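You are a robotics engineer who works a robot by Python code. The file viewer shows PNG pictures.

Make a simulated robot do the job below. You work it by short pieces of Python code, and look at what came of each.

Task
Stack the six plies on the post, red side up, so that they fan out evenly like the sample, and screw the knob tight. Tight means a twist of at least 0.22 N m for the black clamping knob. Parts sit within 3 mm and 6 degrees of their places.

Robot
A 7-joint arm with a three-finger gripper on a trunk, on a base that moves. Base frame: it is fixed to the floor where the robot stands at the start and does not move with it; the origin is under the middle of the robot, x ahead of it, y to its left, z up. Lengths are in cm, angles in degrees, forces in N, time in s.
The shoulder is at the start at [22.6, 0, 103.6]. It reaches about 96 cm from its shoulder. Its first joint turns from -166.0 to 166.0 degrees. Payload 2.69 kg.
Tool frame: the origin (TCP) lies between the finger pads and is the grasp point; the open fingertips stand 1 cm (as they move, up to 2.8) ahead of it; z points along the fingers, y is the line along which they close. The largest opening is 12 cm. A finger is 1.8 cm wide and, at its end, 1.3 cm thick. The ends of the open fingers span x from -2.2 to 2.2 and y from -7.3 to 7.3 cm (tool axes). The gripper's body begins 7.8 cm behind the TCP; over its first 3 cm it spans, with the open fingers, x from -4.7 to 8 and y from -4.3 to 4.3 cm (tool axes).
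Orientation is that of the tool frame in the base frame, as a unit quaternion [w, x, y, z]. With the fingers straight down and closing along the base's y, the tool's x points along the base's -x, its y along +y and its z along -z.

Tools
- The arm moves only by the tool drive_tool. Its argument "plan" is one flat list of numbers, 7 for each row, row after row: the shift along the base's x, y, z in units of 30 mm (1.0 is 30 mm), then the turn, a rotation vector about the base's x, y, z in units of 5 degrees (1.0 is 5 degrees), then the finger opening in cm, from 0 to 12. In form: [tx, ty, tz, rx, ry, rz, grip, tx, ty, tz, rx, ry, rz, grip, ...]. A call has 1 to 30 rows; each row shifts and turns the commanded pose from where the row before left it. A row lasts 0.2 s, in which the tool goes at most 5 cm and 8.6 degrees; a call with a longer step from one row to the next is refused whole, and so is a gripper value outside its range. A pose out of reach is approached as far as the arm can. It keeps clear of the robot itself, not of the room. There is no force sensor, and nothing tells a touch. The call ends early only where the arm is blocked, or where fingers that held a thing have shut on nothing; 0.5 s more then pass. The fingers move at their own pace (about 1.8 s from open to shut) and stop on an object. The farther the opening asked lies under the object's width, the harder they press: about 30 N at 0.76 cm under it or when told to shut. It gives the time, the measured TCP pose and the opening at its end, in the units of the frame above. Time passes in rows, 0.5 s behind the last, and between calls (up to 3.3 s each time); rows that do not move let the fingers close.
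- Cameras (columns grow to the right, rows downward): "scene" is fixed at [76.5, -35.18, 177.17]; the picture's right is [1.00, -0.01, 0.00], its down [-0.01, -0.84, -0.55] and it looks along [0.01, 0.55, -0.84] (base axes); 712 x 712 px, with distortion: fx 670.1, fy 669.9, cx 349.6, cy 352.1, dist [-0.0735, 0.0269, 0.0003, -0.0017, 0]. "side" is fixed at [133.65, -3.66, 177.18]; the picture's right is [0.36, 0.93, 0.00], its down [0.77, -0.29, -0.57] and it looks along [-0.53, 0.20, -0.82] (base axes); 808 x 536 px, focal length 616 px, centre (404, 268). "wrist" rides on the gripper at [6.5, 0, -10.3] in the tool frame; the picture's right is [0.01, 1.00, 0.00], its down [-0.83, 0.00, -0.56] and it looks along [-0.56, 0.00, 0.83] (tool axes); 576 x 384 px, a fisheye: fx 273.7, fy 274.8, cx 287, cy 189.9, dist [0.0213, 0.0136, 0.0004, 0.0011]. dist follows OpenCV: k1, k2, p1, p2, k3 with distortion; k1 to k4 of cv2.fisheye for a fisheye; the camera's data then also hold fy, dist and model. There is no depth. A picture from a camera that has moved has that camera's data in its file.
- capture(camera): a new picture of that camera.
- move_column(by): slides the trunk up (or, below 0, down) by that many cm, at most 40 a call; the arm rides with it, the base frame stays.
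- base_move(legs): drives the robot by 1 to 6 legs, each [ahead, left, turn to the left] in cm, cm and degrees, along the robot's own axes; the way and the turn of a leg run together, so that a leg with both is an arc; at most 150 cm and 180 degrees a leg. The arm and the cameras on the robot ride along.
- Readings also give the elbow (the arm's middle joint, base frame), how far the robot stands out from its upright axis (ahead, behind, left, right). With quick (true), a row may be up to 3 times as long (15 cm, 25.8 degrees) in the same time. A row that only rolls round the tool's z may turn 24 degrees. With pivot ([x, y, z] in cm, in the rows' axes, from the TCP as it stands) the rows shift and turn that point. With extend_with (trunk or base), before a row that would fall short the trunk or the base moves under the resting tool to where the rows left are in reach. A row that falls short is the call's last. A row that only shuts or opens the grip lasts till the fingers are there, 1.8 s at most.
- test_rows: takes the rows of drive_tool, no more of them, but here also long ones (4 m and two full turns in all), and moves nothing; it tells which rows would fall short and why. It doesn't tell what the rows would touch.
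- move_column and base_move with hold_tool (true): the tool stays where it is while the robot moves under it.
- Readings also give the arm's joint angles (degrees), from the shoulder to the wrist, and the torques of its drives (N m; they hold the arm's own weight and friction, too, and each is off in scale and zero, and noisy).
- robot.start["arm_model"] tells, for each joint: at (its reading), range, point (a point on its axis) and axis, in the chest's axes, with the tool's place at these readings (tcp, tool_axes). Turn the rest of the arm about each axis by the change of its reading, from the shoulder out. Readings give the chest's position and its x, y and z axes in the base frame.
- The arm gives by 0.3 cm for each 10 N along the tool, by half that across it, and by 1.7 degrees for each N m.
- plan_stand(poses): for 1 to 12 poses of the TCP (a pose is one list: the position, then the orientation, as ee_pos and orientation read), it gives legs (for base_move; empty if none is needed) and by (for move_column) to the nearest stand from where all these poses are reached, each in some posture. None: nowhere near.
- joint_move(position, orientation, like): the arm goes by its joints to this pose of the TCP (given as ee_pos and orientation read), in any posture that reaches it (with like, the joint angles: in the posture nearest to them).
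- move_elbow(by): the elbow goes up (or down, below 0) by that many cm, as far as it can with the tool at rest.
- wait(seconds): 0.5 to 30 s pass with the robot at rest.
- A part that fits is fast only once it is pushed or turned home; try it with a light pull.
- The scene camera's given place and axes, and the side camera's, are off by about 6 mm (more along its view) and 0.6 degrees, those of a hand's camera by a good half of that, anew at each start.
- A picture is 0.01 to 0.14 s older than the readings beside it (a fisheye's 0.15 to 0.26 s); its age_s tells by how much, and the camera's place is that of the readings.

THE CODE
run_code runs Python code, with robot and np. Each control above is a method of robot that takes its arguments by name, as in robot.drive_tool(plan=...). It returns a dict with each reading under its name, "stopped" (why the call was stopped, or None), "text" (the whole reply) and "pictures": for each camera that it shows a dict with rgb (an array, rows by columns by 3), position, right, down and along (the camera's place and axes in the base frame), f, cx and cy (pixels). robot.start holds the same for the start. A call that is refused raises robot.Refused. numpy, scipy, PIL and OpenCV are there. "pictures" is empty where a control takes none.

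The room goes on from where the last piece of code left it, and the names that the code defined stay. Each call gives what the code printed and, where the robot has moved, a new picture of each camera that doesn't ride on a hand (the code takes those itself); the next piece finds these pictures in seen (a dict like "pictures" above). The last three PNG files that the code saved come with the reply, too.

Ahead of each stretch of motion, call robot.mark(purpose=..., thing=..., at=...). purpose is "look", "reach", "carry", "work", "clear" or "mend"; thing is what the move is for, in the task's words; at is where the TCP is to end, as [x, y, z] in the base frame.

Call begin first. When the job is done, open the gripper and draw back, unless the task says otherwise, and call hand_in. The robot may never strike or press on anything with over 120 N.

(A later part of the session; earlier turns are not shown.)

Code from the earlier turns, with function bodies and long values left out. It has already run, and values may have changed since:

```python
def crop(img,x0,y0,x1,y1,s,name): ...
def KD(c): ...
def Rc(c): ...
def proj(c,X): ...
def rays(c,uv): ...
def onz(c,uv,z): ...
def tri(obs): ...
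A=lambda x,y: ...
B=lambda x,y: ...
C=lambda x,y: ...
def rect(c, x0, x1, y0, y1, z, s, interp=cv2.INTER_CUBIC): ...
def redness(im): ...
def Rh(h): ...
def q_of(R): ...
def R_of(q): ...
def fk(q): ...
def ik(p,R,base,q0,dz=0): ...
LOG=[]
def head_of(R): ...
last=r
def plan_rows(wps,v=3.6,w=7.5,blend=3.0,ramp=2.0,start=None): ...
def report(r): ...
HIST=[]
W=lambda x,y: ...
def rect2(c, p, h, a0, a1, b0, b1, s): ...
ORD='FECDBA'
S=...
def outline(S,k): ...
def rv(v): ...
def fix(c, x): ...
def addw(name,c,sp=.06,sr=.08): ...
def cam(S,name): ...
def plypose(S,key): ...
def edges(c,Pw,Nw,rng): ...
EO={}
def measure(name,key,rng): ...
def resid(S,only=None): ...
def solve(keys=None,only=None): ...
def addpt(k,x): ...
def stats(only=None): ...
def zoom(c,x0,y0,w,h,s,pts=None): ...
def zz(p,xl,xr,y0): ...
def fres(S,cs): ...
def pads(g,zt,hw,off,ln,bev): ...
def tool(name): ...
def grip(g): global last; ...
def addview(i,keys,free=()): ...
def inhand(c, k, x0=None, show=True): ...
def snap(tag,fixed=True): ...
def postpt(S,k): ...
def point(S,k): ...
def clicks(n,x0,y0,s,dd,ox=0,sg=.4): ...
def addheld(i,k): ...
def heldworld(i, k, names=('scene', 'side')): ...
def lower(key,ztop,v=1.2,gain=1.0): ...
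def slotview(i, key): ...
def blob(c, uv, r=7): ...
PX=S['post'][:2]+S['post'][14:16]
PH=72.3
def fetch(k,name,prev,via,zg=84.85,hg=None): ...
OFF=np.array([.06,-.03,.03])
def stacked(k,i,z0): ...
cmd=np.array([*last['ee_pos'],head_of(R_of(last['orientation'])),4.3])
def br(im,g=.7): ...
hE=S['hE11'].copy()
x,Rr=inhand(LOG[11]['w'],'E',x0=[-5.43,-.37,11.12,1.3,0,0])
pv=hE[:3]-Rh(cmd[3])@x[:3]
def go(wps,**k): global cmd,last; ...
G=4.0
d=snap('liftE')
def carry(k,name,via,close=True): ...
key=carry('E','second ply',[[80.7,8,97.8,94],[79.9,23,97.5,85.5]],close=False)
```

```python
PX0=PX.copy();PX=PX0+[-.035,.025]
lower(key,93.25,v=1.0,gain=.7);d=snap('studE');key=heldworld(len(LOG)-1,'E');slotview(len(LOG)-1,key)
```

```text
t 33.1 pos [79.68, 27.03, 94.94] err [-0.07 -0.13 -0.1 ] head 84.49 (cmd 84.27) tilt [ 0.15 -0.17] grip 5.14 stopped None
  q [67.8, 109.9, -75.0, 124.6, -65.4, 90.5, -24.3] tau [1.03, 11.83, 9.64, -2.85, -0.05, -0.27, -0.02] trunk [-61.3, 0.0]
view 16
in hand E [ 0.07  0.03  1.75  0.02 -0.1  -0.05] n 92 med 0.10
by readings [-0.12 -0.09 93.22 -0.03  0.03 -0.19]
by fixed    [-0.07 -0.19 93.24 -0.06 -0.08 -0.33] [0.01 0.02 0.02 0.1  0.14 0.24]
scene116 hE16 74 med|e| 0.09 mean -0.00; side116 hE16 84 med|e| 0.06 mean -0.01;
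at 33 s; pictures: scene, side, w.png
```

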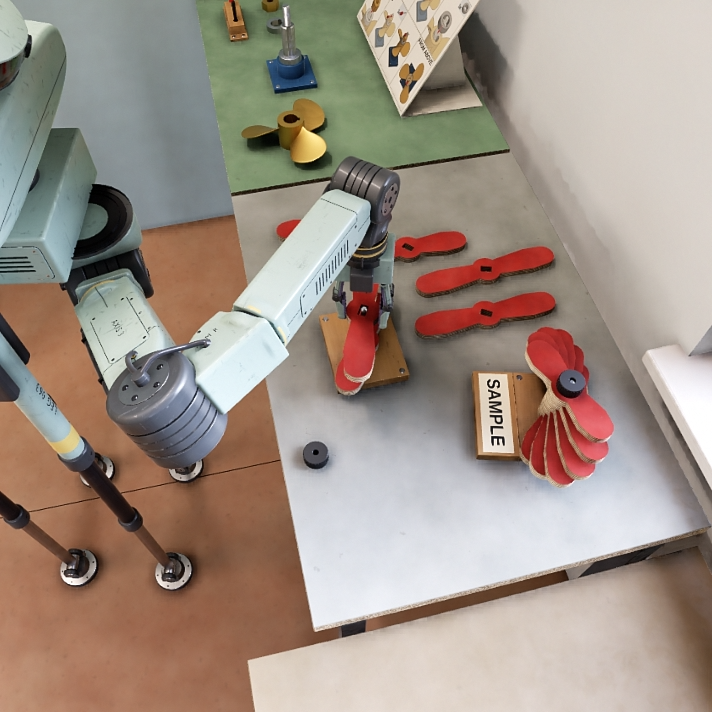

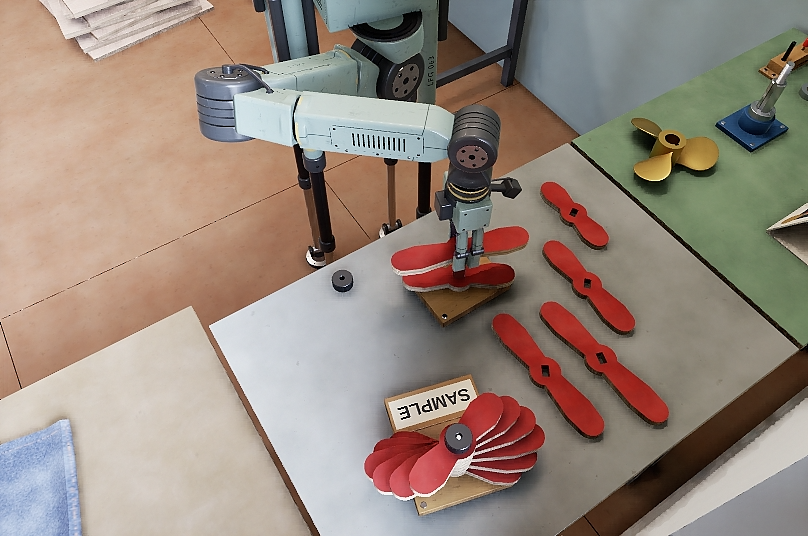

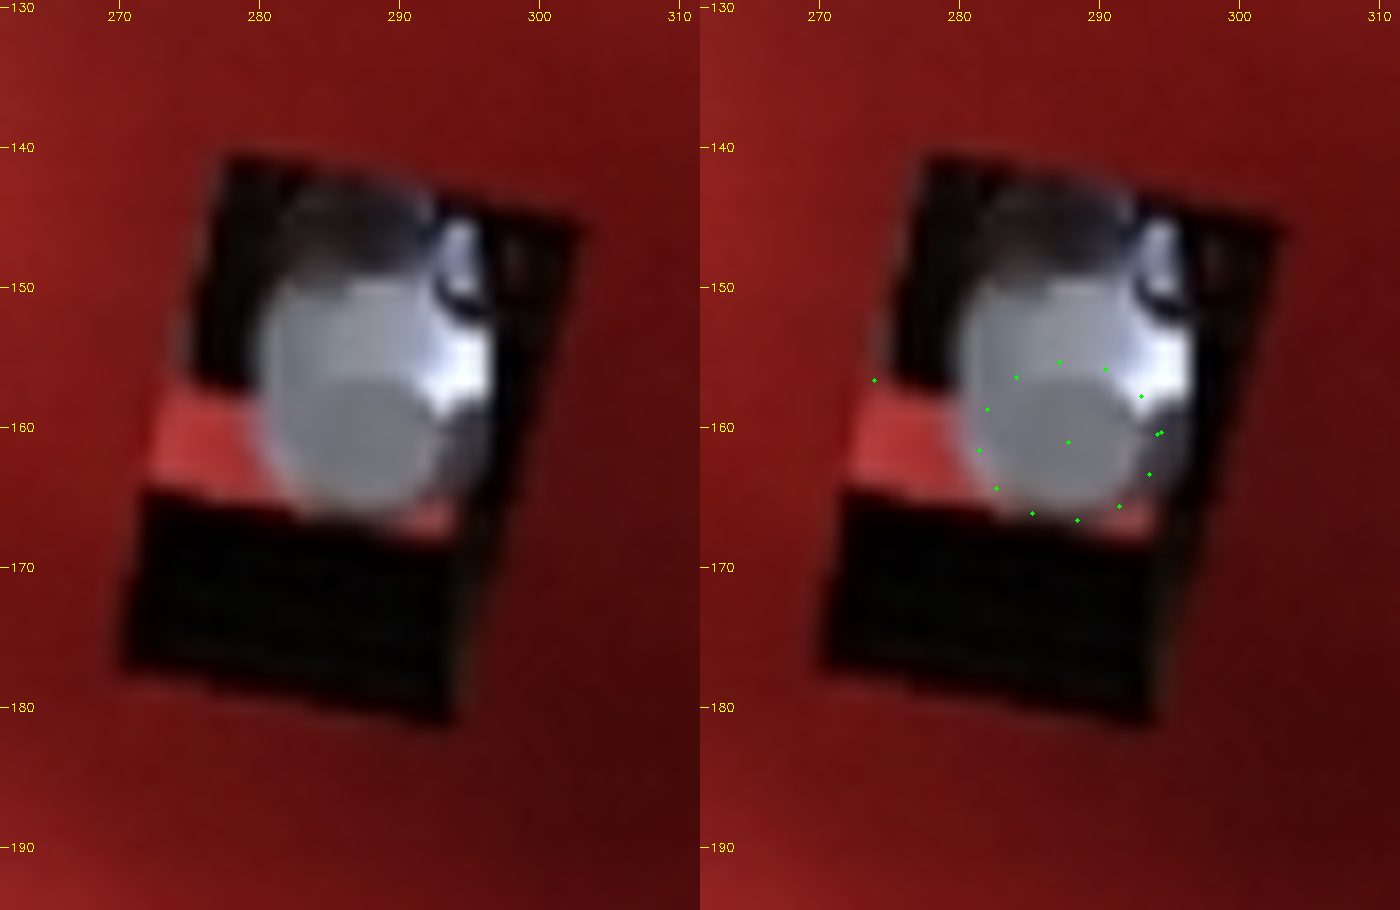

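```python
def slot_err(key):
    e=S[key][:2]-PX;a=np.radians(PH);return np.array([e@[np.cos(a),np.sin(a)],e@[-np.sin(a),np.cos(a)]])
def look(k,tag):
    snap(tag+k);key=heldworld(len(LOG)-1,k);slotview(len(LOG)-1,key);print('slot err',slot_err(key));return key
def enter(key):
    h=S[key];k=key[1];xy=cmd[:2]+.8*(PX-h[:2]);hh=cmd[3]+PH+12*ORD.index(k)-h[3];z=cmd[2]
    go([[*xy,z-.06,hh,G],[*xy,z+92.25-h[2],hh,G]],v=[.12,.4],blend=0,ramp=1);return look(k,'enter')
lower(key,93.08,v=.3,gain=.9);key=look('E','trim')
if abs(slot_err(key)).max()<.08: key=enter(key)
```

```text
t 33.8 pos [79.71, 27.45, 94.73] err [-0.11  0.12 -0.15] head 84.49 (cmd 84.33) tilt [ 0.15 -0.17] grip 5.14 stopped None
  q [67.4, 109.9, -75.2, 124.7, -65.5, 90.2, -23.9] tau [0.47, 12.46, 9.09, -2.91, -0.1, -0.22, -0.02] trunk [-61.3, 0.0]
view 17
in hand E [ 0.07  0.03  1.74  0.02  0.05 -0.06] n 93 med 0.10
by readings [-0.05  0.21 93.01 -0.03  0.04 -0.09]
by fixed    [-0.07  0.06 93.12 -0.   -0.11 -0.27] [0.01 0.02 0.02 0.1  0.14 0.24]
scene117 hE17 75 med|e| 0.12 mean 0.00; side117 hE17 84 med|e| 0.05 mean 0.00; 
slot err [0.03 0.08]
at 34 s; pictures: scene, side, w.png
```

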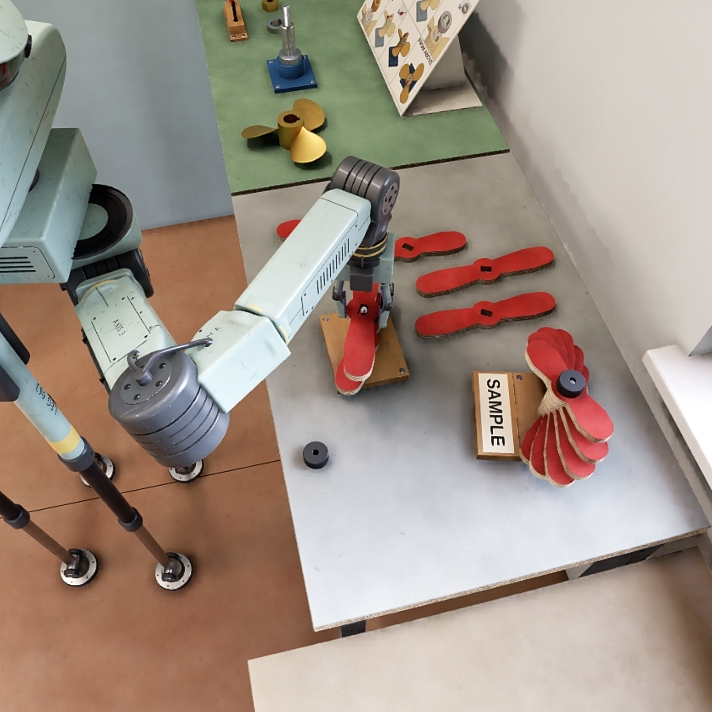

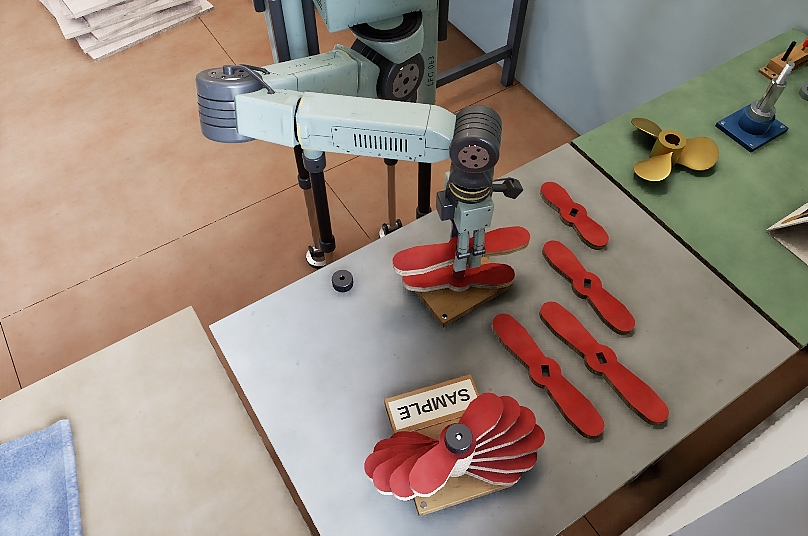

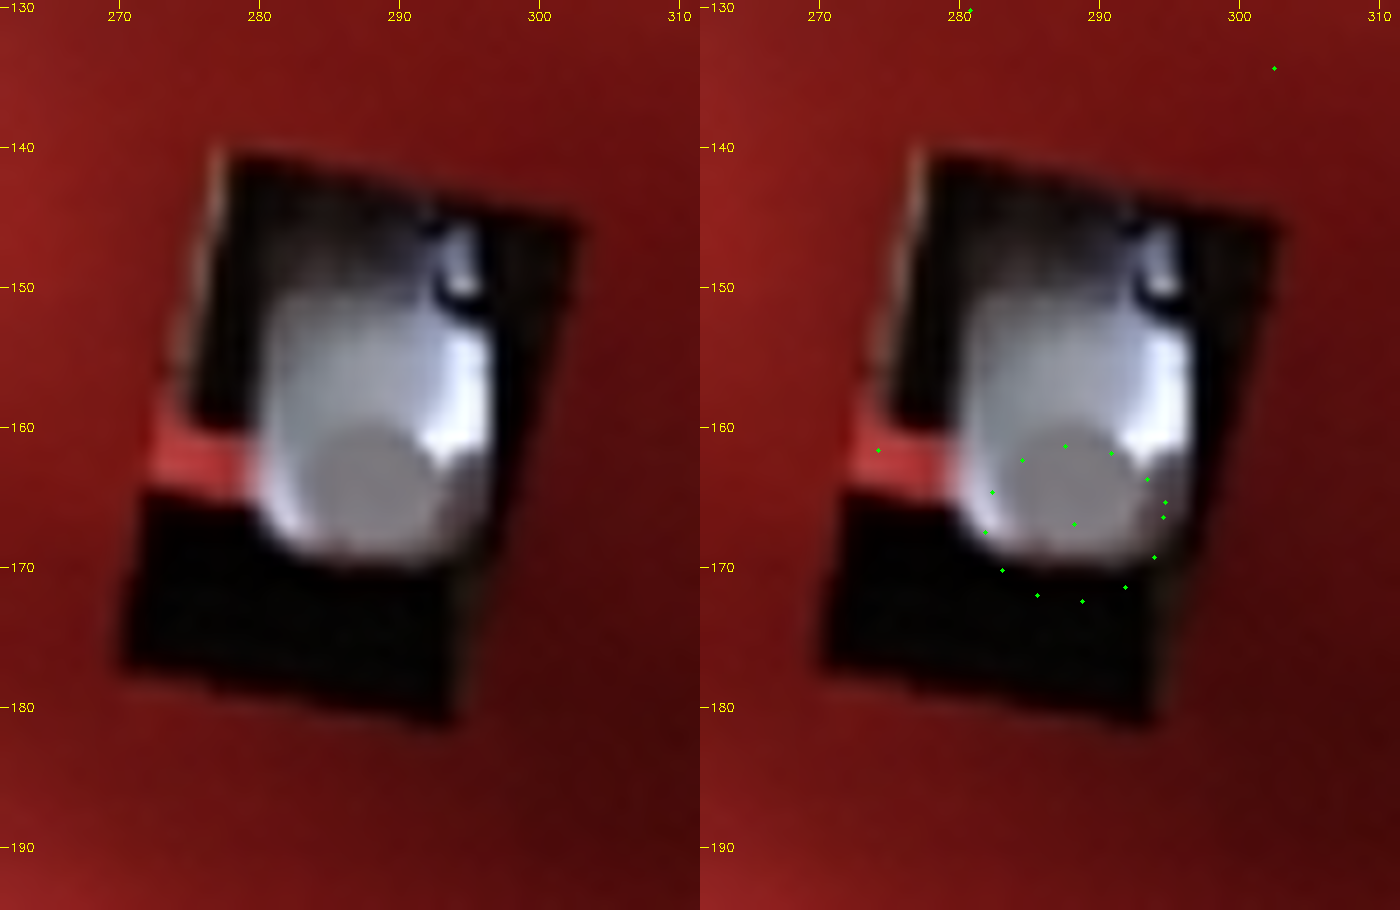

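```python
print([(LOG[-1][n]['age_s']) for n in('scene','side','w')])
key=look('E','rest');print([(LOG[-1][n]['age_s']) for n in('scene','side','w')])
```

```text
[0.043, 0.048, 0.155]
view 18
in hand E [ 0.07  0.03  1.74  0.01 -0.02 -0.05] n 90 med 0.10
by readings [-0.05  0.21 93.01 -0.04  0.03 -0.16]
by fixed    [-0.07  0.06 93.12 -0.01 -0.11 -0.31] [0.01 0.02 0.02 0.1  0.14 0.24]
scene118 hE18 74 med|e| 0.13 mean -0.01; side118 hE18 84 med|e| 0.05 mean -0.00; 
slot err [0.04 0.08]
[0.043, 0.048, 0.155]
at 34 s; pictures: w.png
```

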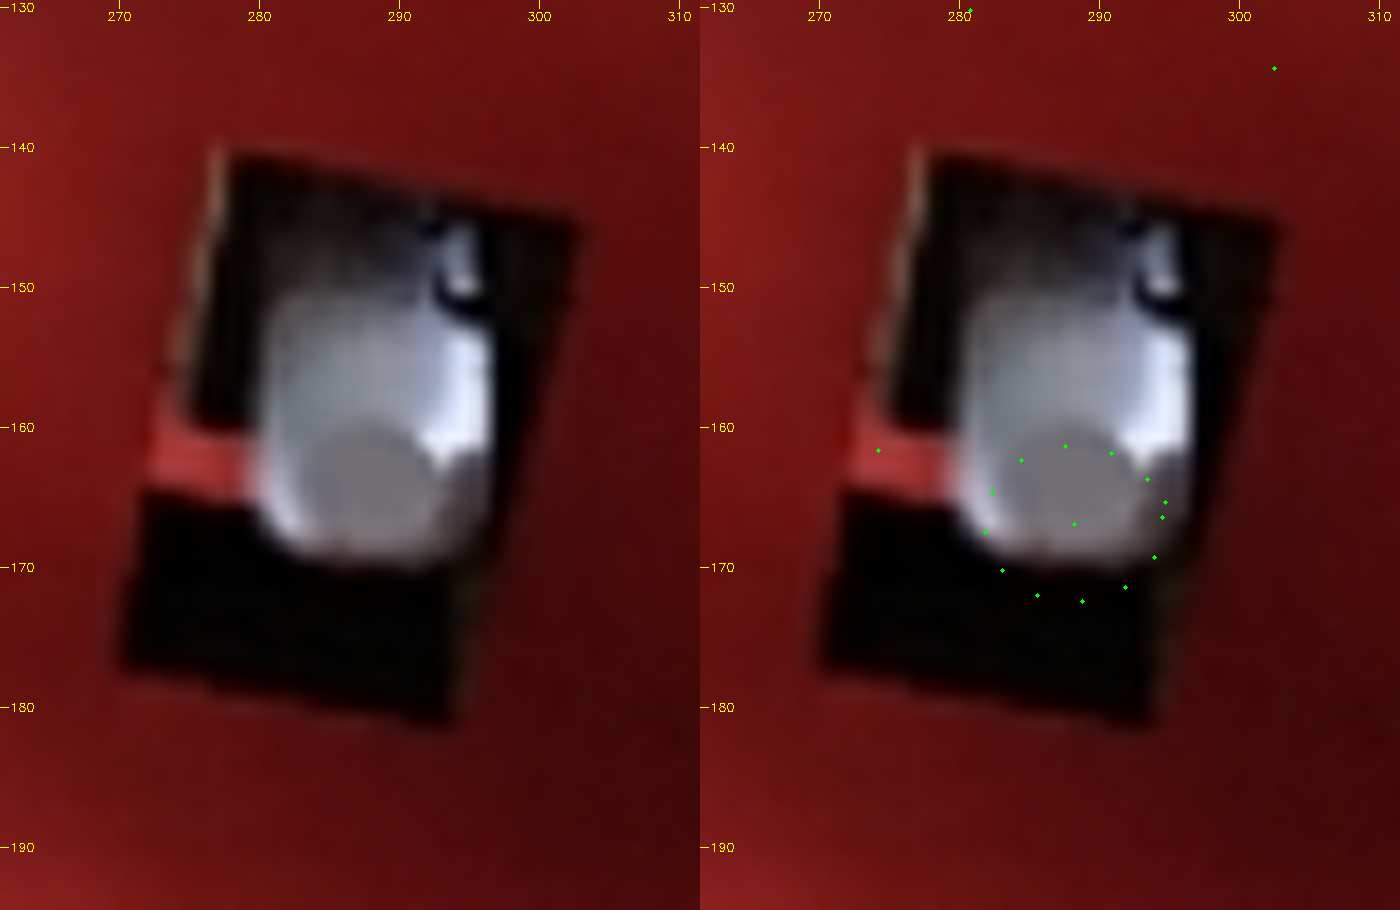

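```python
def settle(t=.5):
    global last
    last=robot.wait(seconds=t);report(last)
settle();key=look('E','settled')
if abs(slot_err(key)).max()<.14: key=enter(key)
```

```text
t 34.3 pos [79.71, 27.44, 94.74] err [-0.11  0.11 -0.14] head 84.49 (cmd 84.33) tilt [ 0.24 -0.09] grip 5.14 stopped None
  q [67.4, 109.9, -75.2, 124.7, -65.5, 90.2, -24.0] tau [0.18, 12.35, 8.9, -3.11, 0.0, -0.2, 0.01] trunk [-61.3, 0.0]
view 19
in hand E [ 0.07  0.03  1.75  0.02  0.12 -0.06] n 91 med 0.11
by readings [-0.06  0.2  93.01 -0.03  0.07 -0.04]
by fixed    [-0.07  0.05 93.12 -0.02 -0.1  -0.23] [0.01 0.02 0.02 0.1  0.14 0.24]
scene119 hE19 75 med|e| 0.12 mean -0.02; side119 hE19 84 med|e| 0.06 mean 0.00; 
slot err [0.03 0.08]
t 35.5 pos [79.79, 27.39, 93.8] err [-0.08  0.1  -0.2 ] head 84.49 (cmd 84.35) tilt [ 0.15 -0.17] grip 5.14 stopped None
  q [67.2, 109.3, -76.5, 125.1, -66.7, 89.4, -23.8] tau [0.57, 12.57, 8.88, -2.85, 0.0, -0.21, 0.06] trunk [-61.3, 0.0]
view 20
in hand E [ 0.07  0.03  1.73  0.01  0.06 -0.08] n 88 med 0.13
by readings [-0.04  0.07 92.11 -0.04  0.03 -0.01]
by fixed    [ 0.04  0.03 92.12 -0.05 -0.09 -0.23] [0.01 0.02 0.02 0.1  0.14 0.25]
scene120 hE20 75 med|e| 0.13 mean 0.04; side120 hE20 84 med|e| 0.06 mean 0.01; 
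slot err [ 0.04 -0.03]
at 36 s; pictures: scene, side, w.png
```

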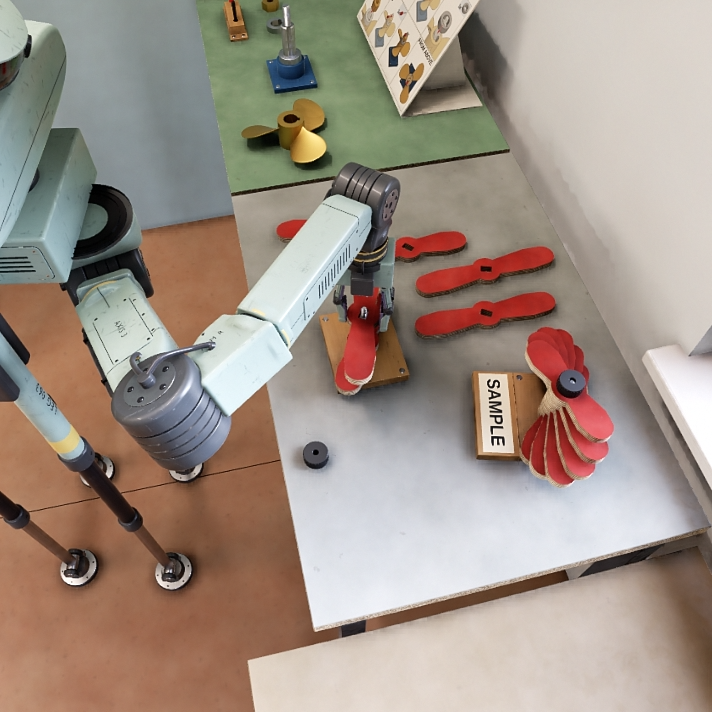

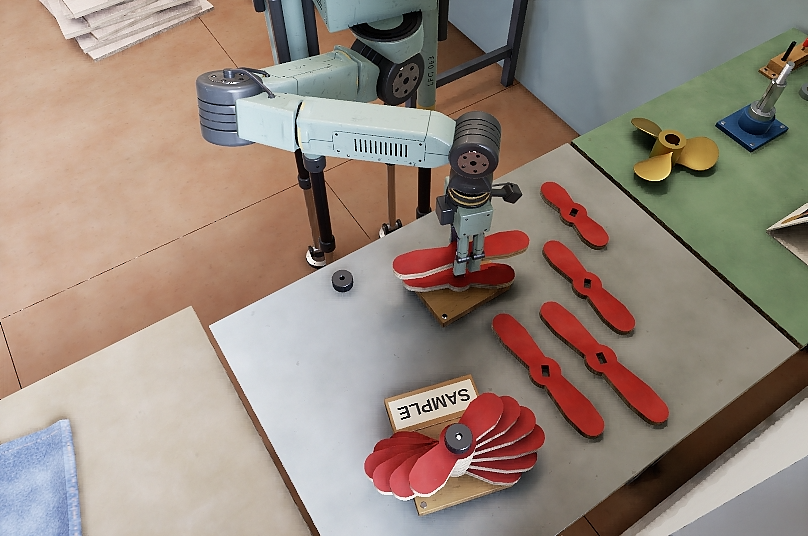

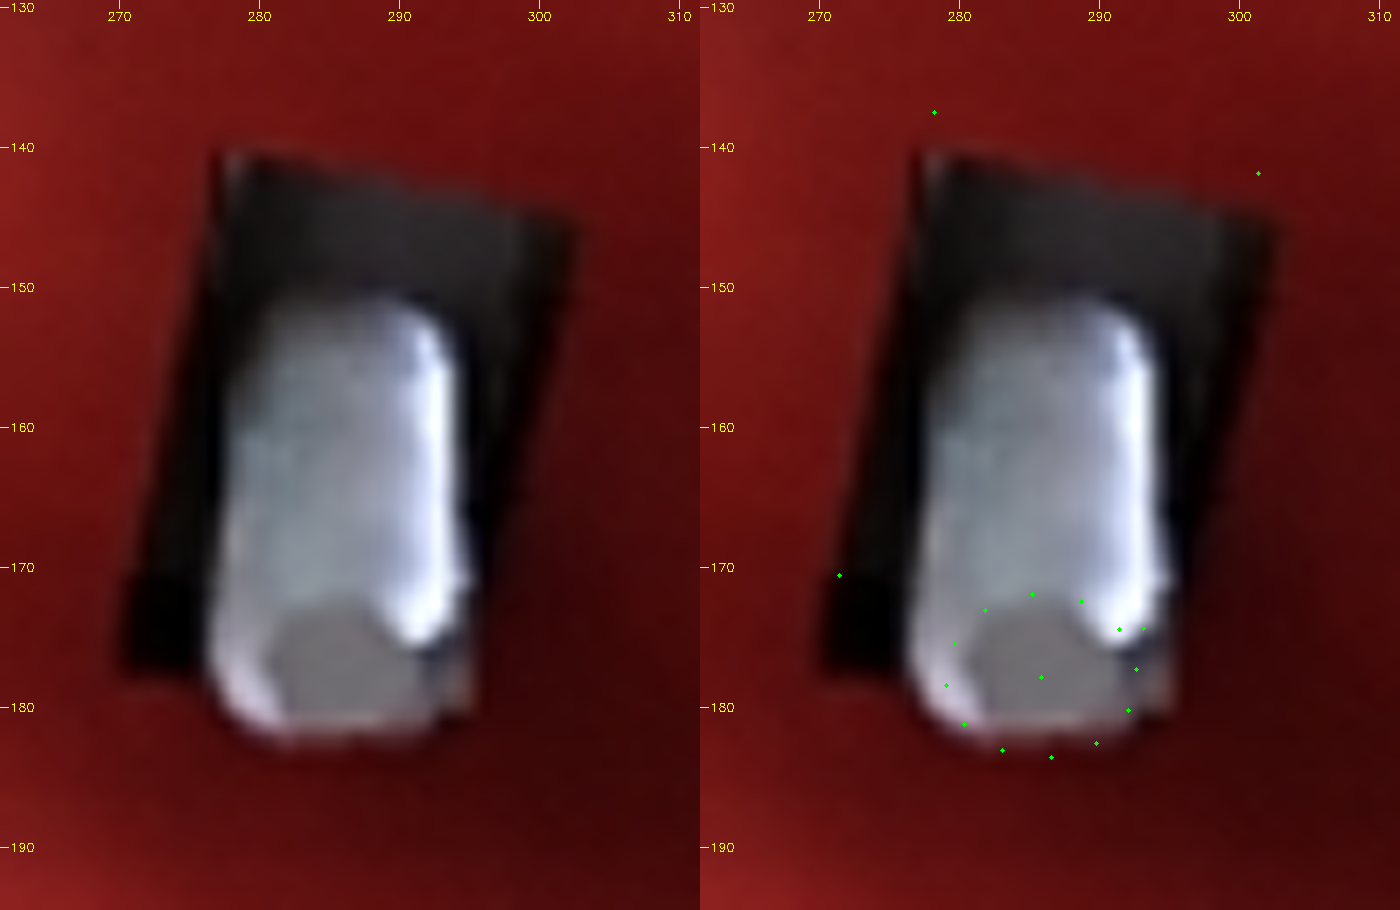

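```python
def seat(key,ztop):
    k=key[1];lower(key,ztop,v=1.2,gain=.5);snap('seat'+k);key=heldworld(len(LOG)-1,k);assert abs(S[key][2]-ztop)<.3;return key
key=seat(key,86.35)
print(S['pC'])
fetch('C','third ply','second ply',[[cmd[0]+.1,cmd[1]+.8,97.6,cmd[3]],[88,34,97,58]],zg=85.05,hg=S['pC'][2]-180)
print(last['elbow']);d=snap('atC');inhand(d['w'],'C');stacked('E',len(LOG)-1,86.35)
```

```text
t 37.2 pos [79.83, 27.41, 88.11] err [-0.02  0.14 -0.12] head 84.32 (cmd 84.40) tilt [ 0.32 -0.18] grip 5.14 stopped None
  q [66.6, 106.0, -83.8, 128.3, -73.9, 84.7, -21.9] tau [0.73, 11.89, 8.92, -0.66, 0.58, -0.09, -0.01] trunk [-61.3, 0.0]
view 21
in hand E [ 0.08  0.03  1.73  0.04 -0.16 -0.06] n 50 med 0.08
by readings [ 0.04 -0.05 86.41  0.01 -0.1  -0.49]
by fixed    [ 0.01  0.03 86.42 -0.06 -0.12 -0.41] [0.01 0.02 0.03 0.1  0.15 0.26]
scene121 hE21 40 med|e| 0.12 mean -0.12; side121 hE21 82 med|e| 0.08 mean -0.05; 
[102.74  43.7  196.97]
t 38.0 pos [79.79, 27.46, 88.08] err [-0.06  0.19 -0.15] head 84.32 (cmd 84.40) tilt [ 0.32 -0.18] grip 6.76 stopped None
  q [66.5, 106.0, -83.9, 128.4, -74.0, 84.7, -21.9] tau [0.69, 12.01, 9.03, -1.82, 0.0, -0.12, -0.07] trunk [-61.3, 0.0]
t 41.9 pos [102.99, 43.98, 84.96] err [ 0.25  0.28 -0.09] head 17.02 (cmd 16.97) tilt [ 0.02 -0.11] grip 6.76 stopped None
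  q [20.1, 102.1, -99.3, 71.2, -75.5, 85.5, 32.9] tau [1.05, 21.85, 9.19, -1.11, -0.1, -0.17, 0.06] trunk [-61.3, 0.0]
[77.21, 18.39, 110.65]
view 22
in hand C [-0.31 -0.12  1.99 -0.06  0.18 -0.14] n 102 med 0.08
on post E [ 0.03  0.02 86.39 -0.2   0.11  0.  ] [0.02 0.02 0.03 0.15 0.27 0.51] [39, 86]
at 42 s; pictures: scene, side, w.png
```

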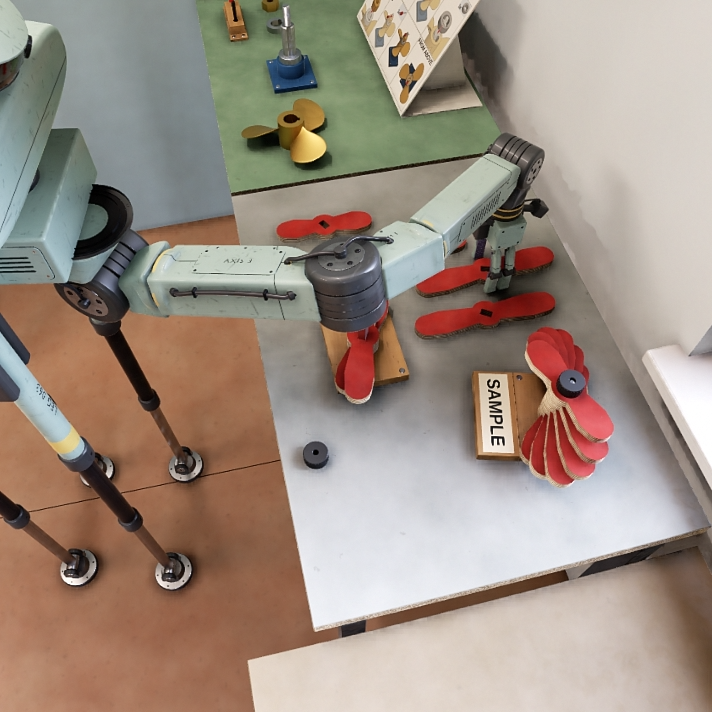

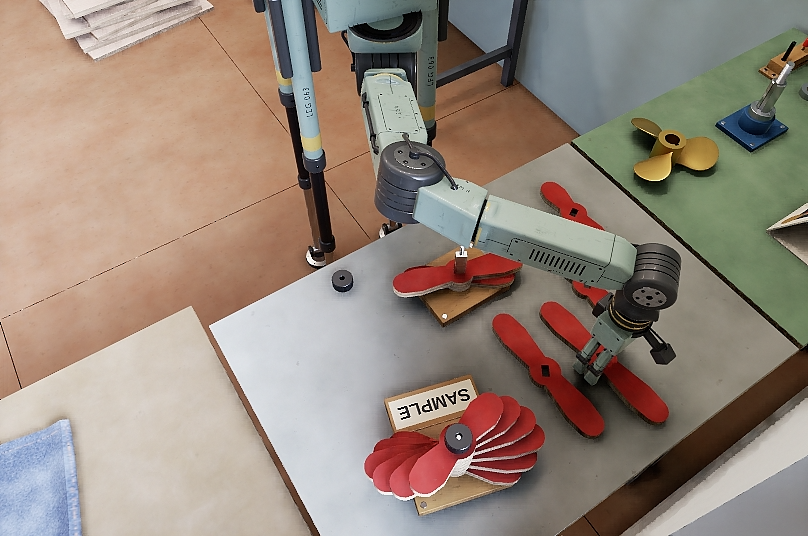

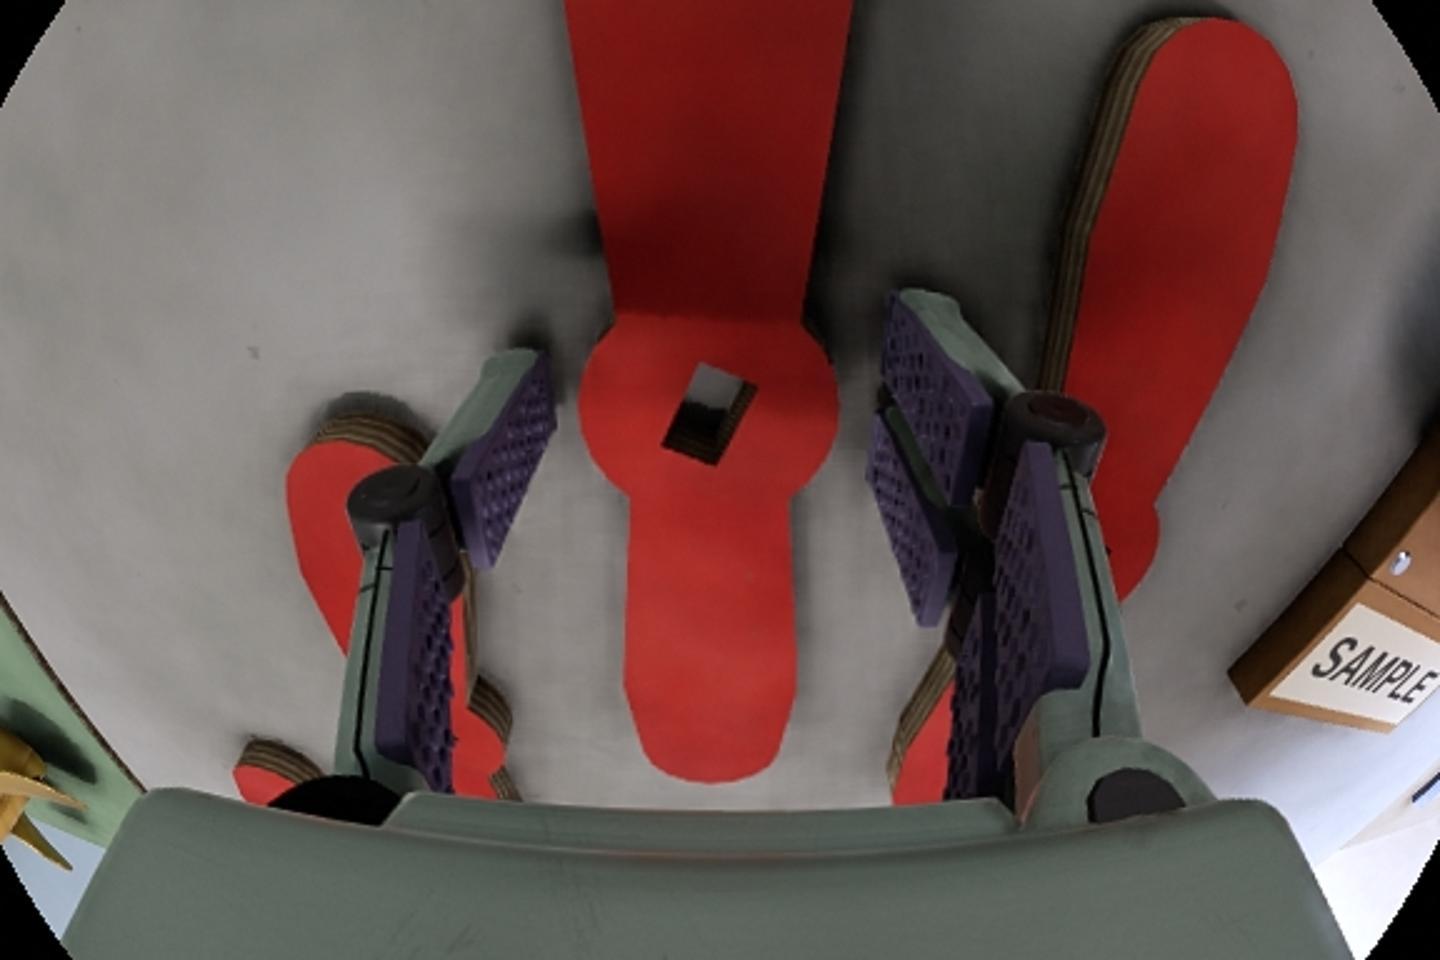

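```python
def close_on(k,zt=1.82):
    x,_=inhand(LOG[-1]['w'],k,show=False);dl=Rh(cmd[3])@np.array([x[0]*.7,x[1]*.5,(x[2]-zt)*.8])
    if np.linalg.norm(dl)>.15: go([[*(cmd[:3]+dl),cmd[3],5.7]],v=.3,ramp=1)
close_on('C')
key=carry('C','third ply',[[cmd[0],cmd[1],88.5,cmd[3]],[98,40.5,97.8,35],[83,29.5,97.6,88]]);slotview(len(LOG)-1,key)
```

```text
t 42.6 pos [102.65, 43.73, 85.0] err [0.14 0.03 0.09] head 17.02 (cmd 16.97) tilt [ 0.02 -0.11] grip 5.72 stopped None
  q [20.6, 102.3, -99.2, 72.2, -75.5, 85.3, 33.3] tau [0.6, 21.83, 9.63, -1.53, -0.04, -0.17, 0.03] trunk [-61.3, 0.0]
t 43.4 pos [102.65, 43.73, 85.02] err [0.14 0.03 0.11] head 17.02 (cmd 16.97) tilt [ 0.02 -0.11] grip 5.19 stopped None
  q [20.6, 102.3, -99.2, 72.2, -75.5, 85.3, 33.4] tau [0.88, 20.77, 9.33, -1.24, -0.14, -0.09, 0.04] trunk [-61.3, 0.0]
view 23
in hand C [ 0.07  0.03  1.84 -0.03  0.05 -0.11] n 99 med 0.08
t 47.7 pos [79.84, 27.27, 97.2] err [ 0.11  0.03 -0.01] head 96.32 (cmd 96.33) tilt [ 0.09 -0.08] grip 5.19 stopped None
  q [64.8, 103.8, -69.0, 122.7, -66.9, 99.4, -33.5] tau [0.3, 12.74, 8.96, -2.54, -0.11, -0.28, 0.0] trunk [-61.3, 0.0]
elbow [60.74, -2.75, 113.34]
view 24
in hand C [ 0.04  0.03  1.88 -0.01 -0.22 -0.11] n 76 med 0.11
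by readings [-0.01 -0.03 95.27 -0.03  0.08 -0.32]
by fixed    [ 0.    0.02 95.28  0.02 -0.02 -0.43] [0.01 0.02 0.02 0.07 0.11 0.24]
scene124 hC24 64 med|e| 0.12 mean -0.01; side124 hC24 86 med|e| 0.05 mean -0.03;
at 48 s; pictures: scene, side, w.png
```

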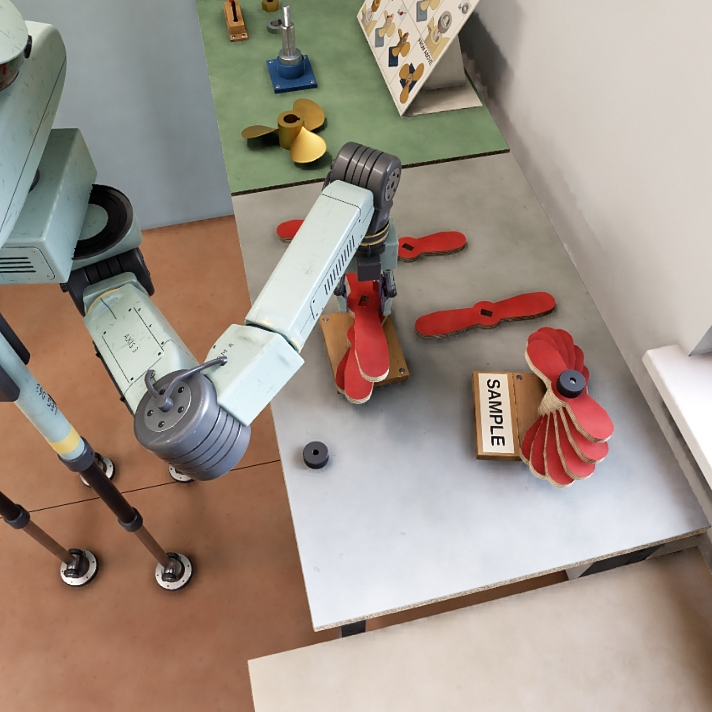

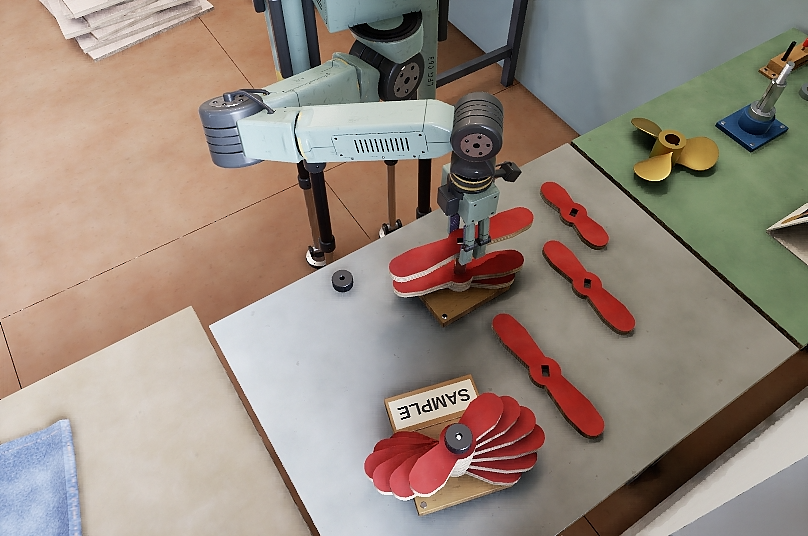

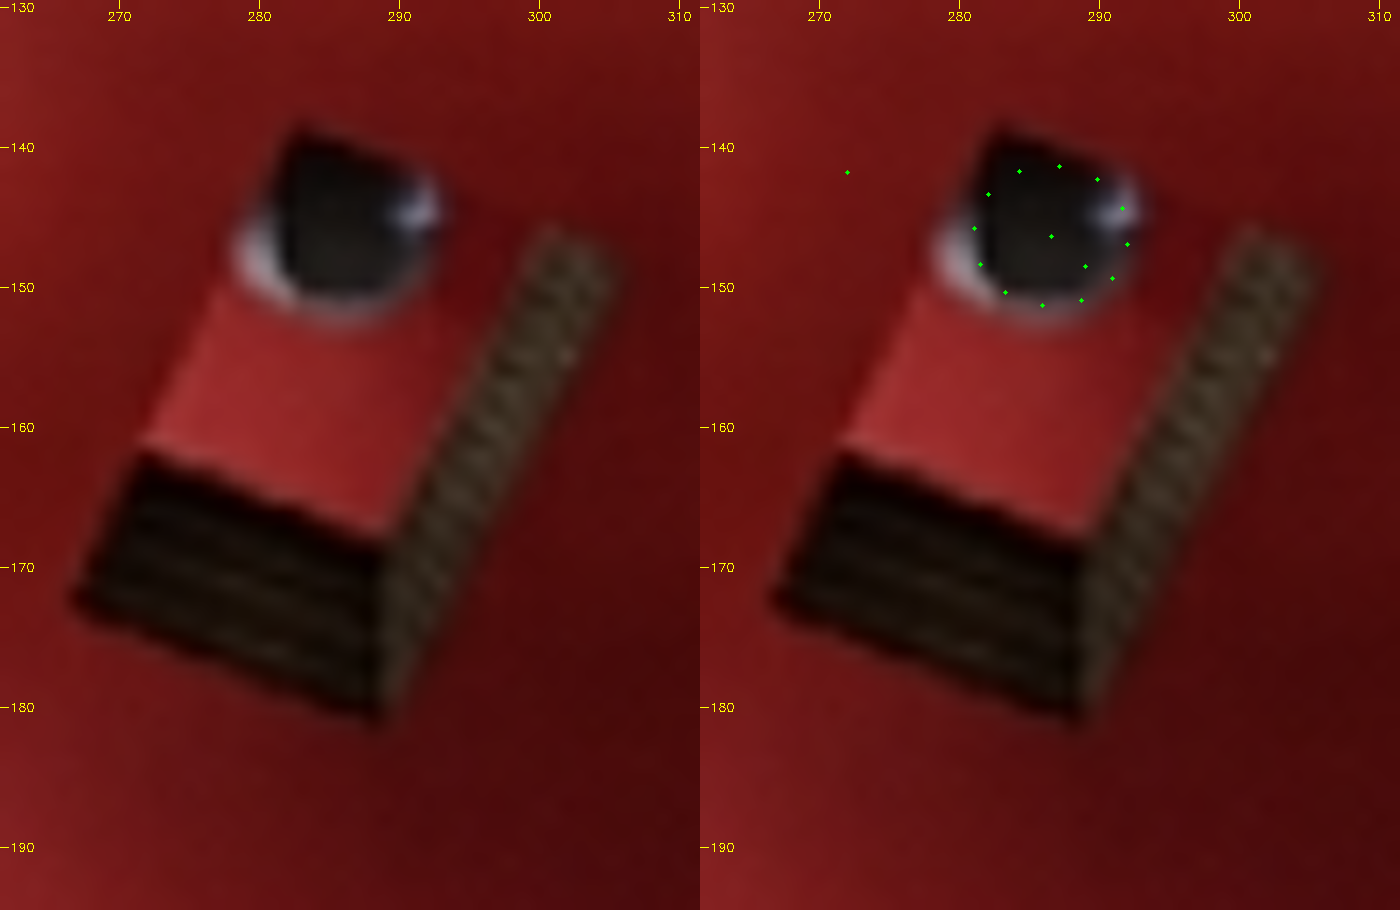

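```python
def thread_on(key):
    k=key[1];lower(key,93.2,v=1.0,gain=.7);key=look(k,'stud')
    if abs(slot_err(key)).max()>.15: lower(key,93.08,v=.3,gain=.7);key=look(k,'trim')
    assert abs(slot_err(key)).max()<=.15
    return enter(key)
key=thread_on(key)
```

```text
t 49.2 pos [79.95, 27.19, 95.04] err [ 0.22 -0.04 -0.09] head 96.32 (cmd 96.31) tilt [ 0.09 -0.08] grip 5.19 stopped None
  q [65.1, 102.4, -71.3, 124.1, -69.2, 98.0, -33.3] tau [-0.3, 12.69, 9.38, -2.34, -0.09, -0.17, -0.01] trunk [-61.3, 0.0]
view 25
in hand C [ 0.05  0.03  1.87 -0.01 -0.08 -0.12] n 86 med 0.11
by readings [ 0.12 -0.18 93.28 -0.17  0.09 -0.03]
by fixed    [ 0.03 -0.09 93.28 -0.07 -0.03 -0.21] [0.01 0.01 0.02 0.08 0.11 0.25]
scene125 hC25 72 med|e| 0.10 mean -0.02; side125 hC25 86 med|e| 0.05 mean 0.01; 
slot err [-0.08 -0.05]
t 50.4 pos [79.84, 27.38, 93.95] err [ 0.14  0.08 -0.15] head 96.32 (cmd 96.38) tilt [ 0.25 -0.07] grip 5.19 stopped None
  q [65.1, 101.8, -72.4, 125.2, -70.5, 97.0, -32.7] tau [0.13, 12.42, 9.05, -0.91, 0.85, -0.2, 0.03] trunk [-61.3, 0.0]
view 26
in hand C [ 0.05  0.03  1.87 -0.02 -0.02 -0.07] n 80 med 0.10
by readings [-0.07 -0.01 92.21 -0.04 -0.01 -0.28]
by fixed    [ 0.01  0.03 92.19 -0.06 -0.1  -0.48] [0.01 0.02 0.02 0.08 0.12 0.25]
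scene126 hC26 73 med|e| 0.10 mean 0.04; side126 hC26 85 med|e| 0.05 mean 0.01; 
slot err [ 0.04 -0.  ]
at 50 s; pictures: scene, side, w.png
```

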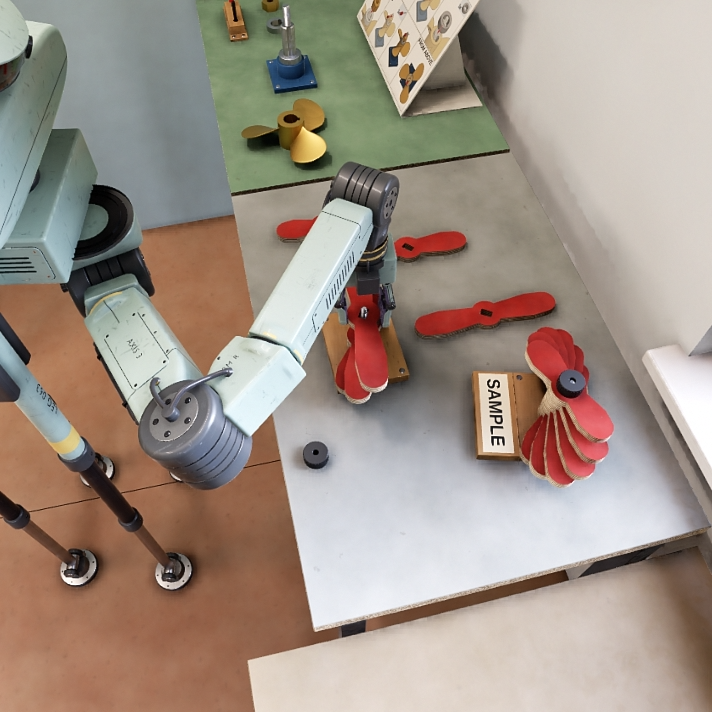

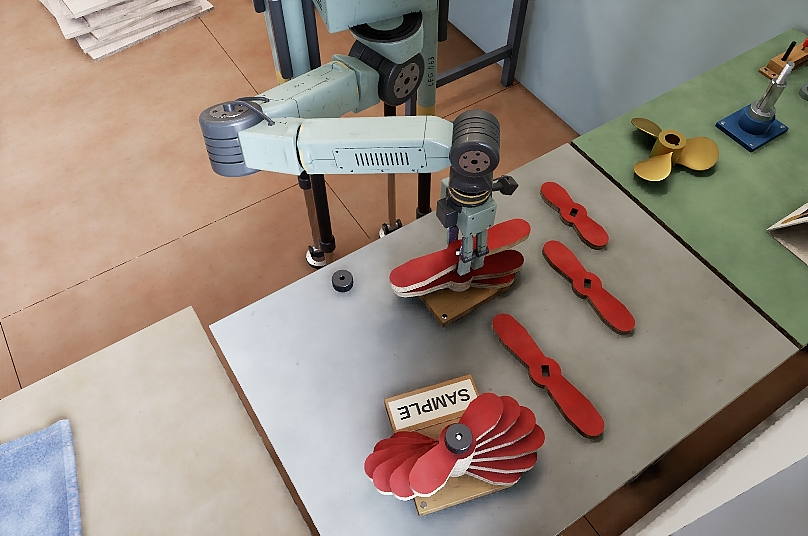

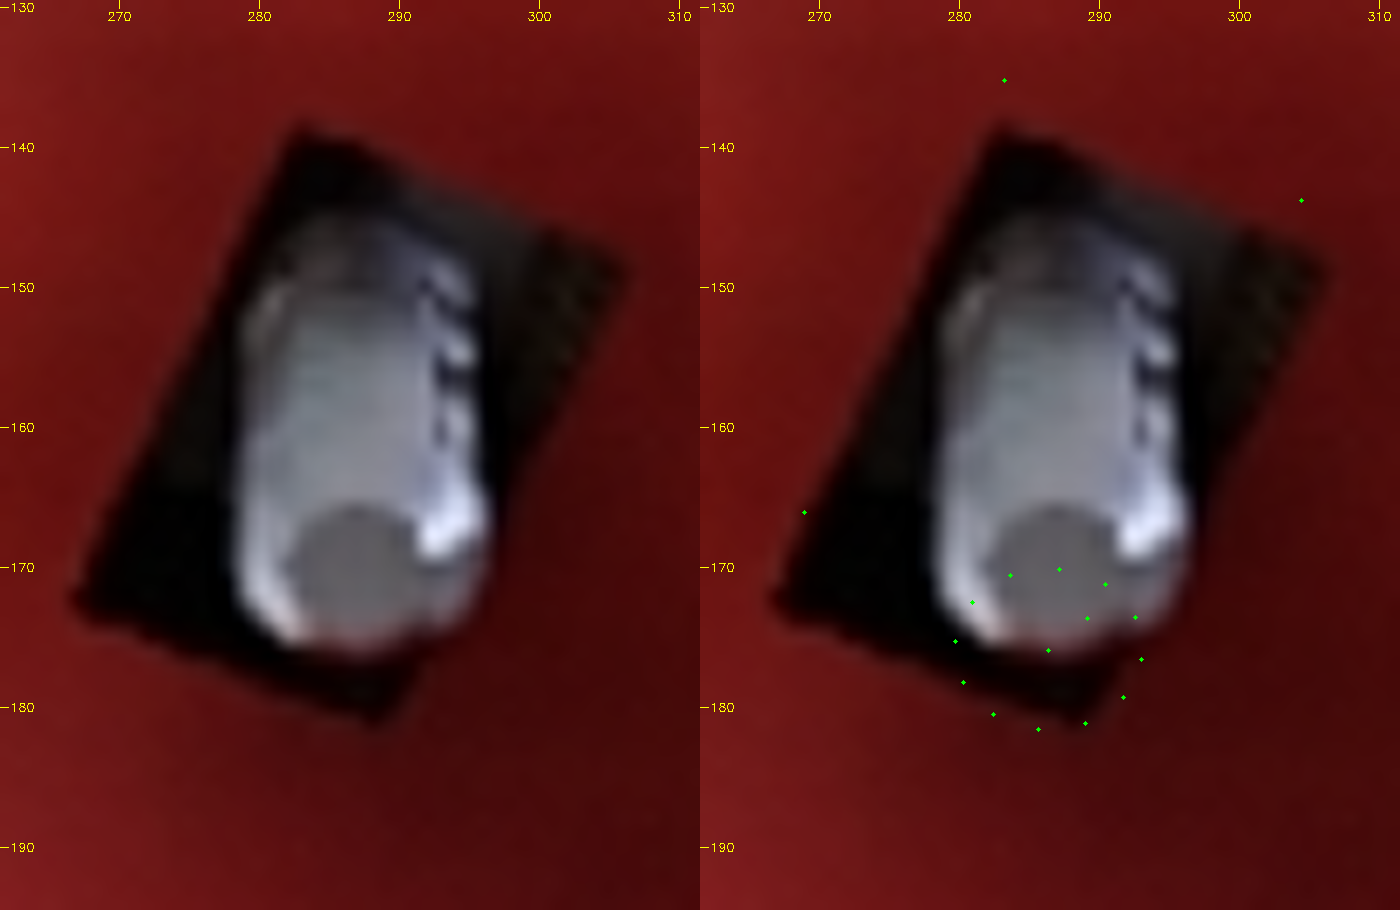

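```python
key=seat(key,87.8)
def fetch(k,name,prev,via,zg=84.95,hg=None,o=(0,0)):
    robot.mark(purpose='clear',thing=prev,at=[float(cmd[0]),float(cmd[1]),float(cmd[2])])
    grip(6.8)
    x,y,h=S['p'+k];h=h if hg is None else hg;x+=o[0];y+=o[1]
    robot.mark(purpose='reach',thing=name,at=[float(x),float(y),zg])
    wp=[[*w,6.8] for w in via]+[[x,y,zg+5.5,h,6.8],[x,y,zg,h,6.8]]
    go(wp,v=[3.0]+[3.8]*(len(wp)-2)+[1.4],blend=4.0)
fetch('D','fourth ply','third ply',[[cmd[0],cmd[1]+.5,97.7,cmd[3]],[88,31,97,64]],hg=S['pD'][2]-180,o=(-.18,-.1))
print(last['elbow']);d=snap('atD');inhand(d['w'],'D');stacked('C',len(LOG)-1,87.8)
```

```text
t 51.9 pos [79.8, 27.4, 89.83] err [0.1  0.12 0.12] head 96.32 (cmd 96.44) tilt [ 0.25 -0.07] grip 5.19 stopped None
  q [65.2, 99.0, -77.8, 127.5, -75.7, 94.0, -32.1] tau [-0.43, 13.03, 8.33, 0.18, 0.88, -0.4, 0.12] trunk [-61.3, 0.0]
view 27
in hand C [ 0.05  0.03  1.87 -0.02  0.07 -0.03] n 53 med 0.06
by readings [-0.05  0.11 88.05 -0.17 -0.06 -0.24]
by fixed    [ 0.02  0.03 88.04 -0.18 -0.15 -0.29] [0.01 0.02 0.03 0.09 0.13 0.27]
scene127 hC27 39 med|e| 0.09 mean -0.02; side127 hC27 65 med|e| 0.07 mean -0.02; 
t 52.6 pos [79.63, 27.52, 89.82] err [-0.07  0.24  0.11] head 96.32 (cmd 96.44) tilt [ 0.25 -0.07] grip 6.76 stopped None
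  q [65.2, 99.0, -77.9, 127.7, -75.7, 93.9, -31.8] tau [0.67, 12.7, 8.96, -1.43, -0.01, -0.13, 0.03] trunk [-61.3, 0.0]
t 56.9 pos [101.38, 33.89, 85.04] err [0.07 0.23 0.09] head 12.97 (cmd 13.28) tilt [-0.2  -0.25] grip 6.76 stopped None
  q [34.2, 103.2, -98.3, 81.2, -75.7, 84.3, 32.7] tau [1.09, 19.95, 9.65, -1.08, -0.16, -0.22, 0.01] trunk [-61.3, 0.0]
[73.85, 10.87, 111.09]
view 28
in hand D [ 0.05 -0.09  1.96  0.36  0.24 -0.23] n 102 med 0.07
on post C [ 0.03 -0.05 87.77 -0.06 -0.21  0.35] [0.01 0.02 0.03 0.09 0.15 0.77] [38, 48]
at 57 s; pictures: scene, side, w.png
```

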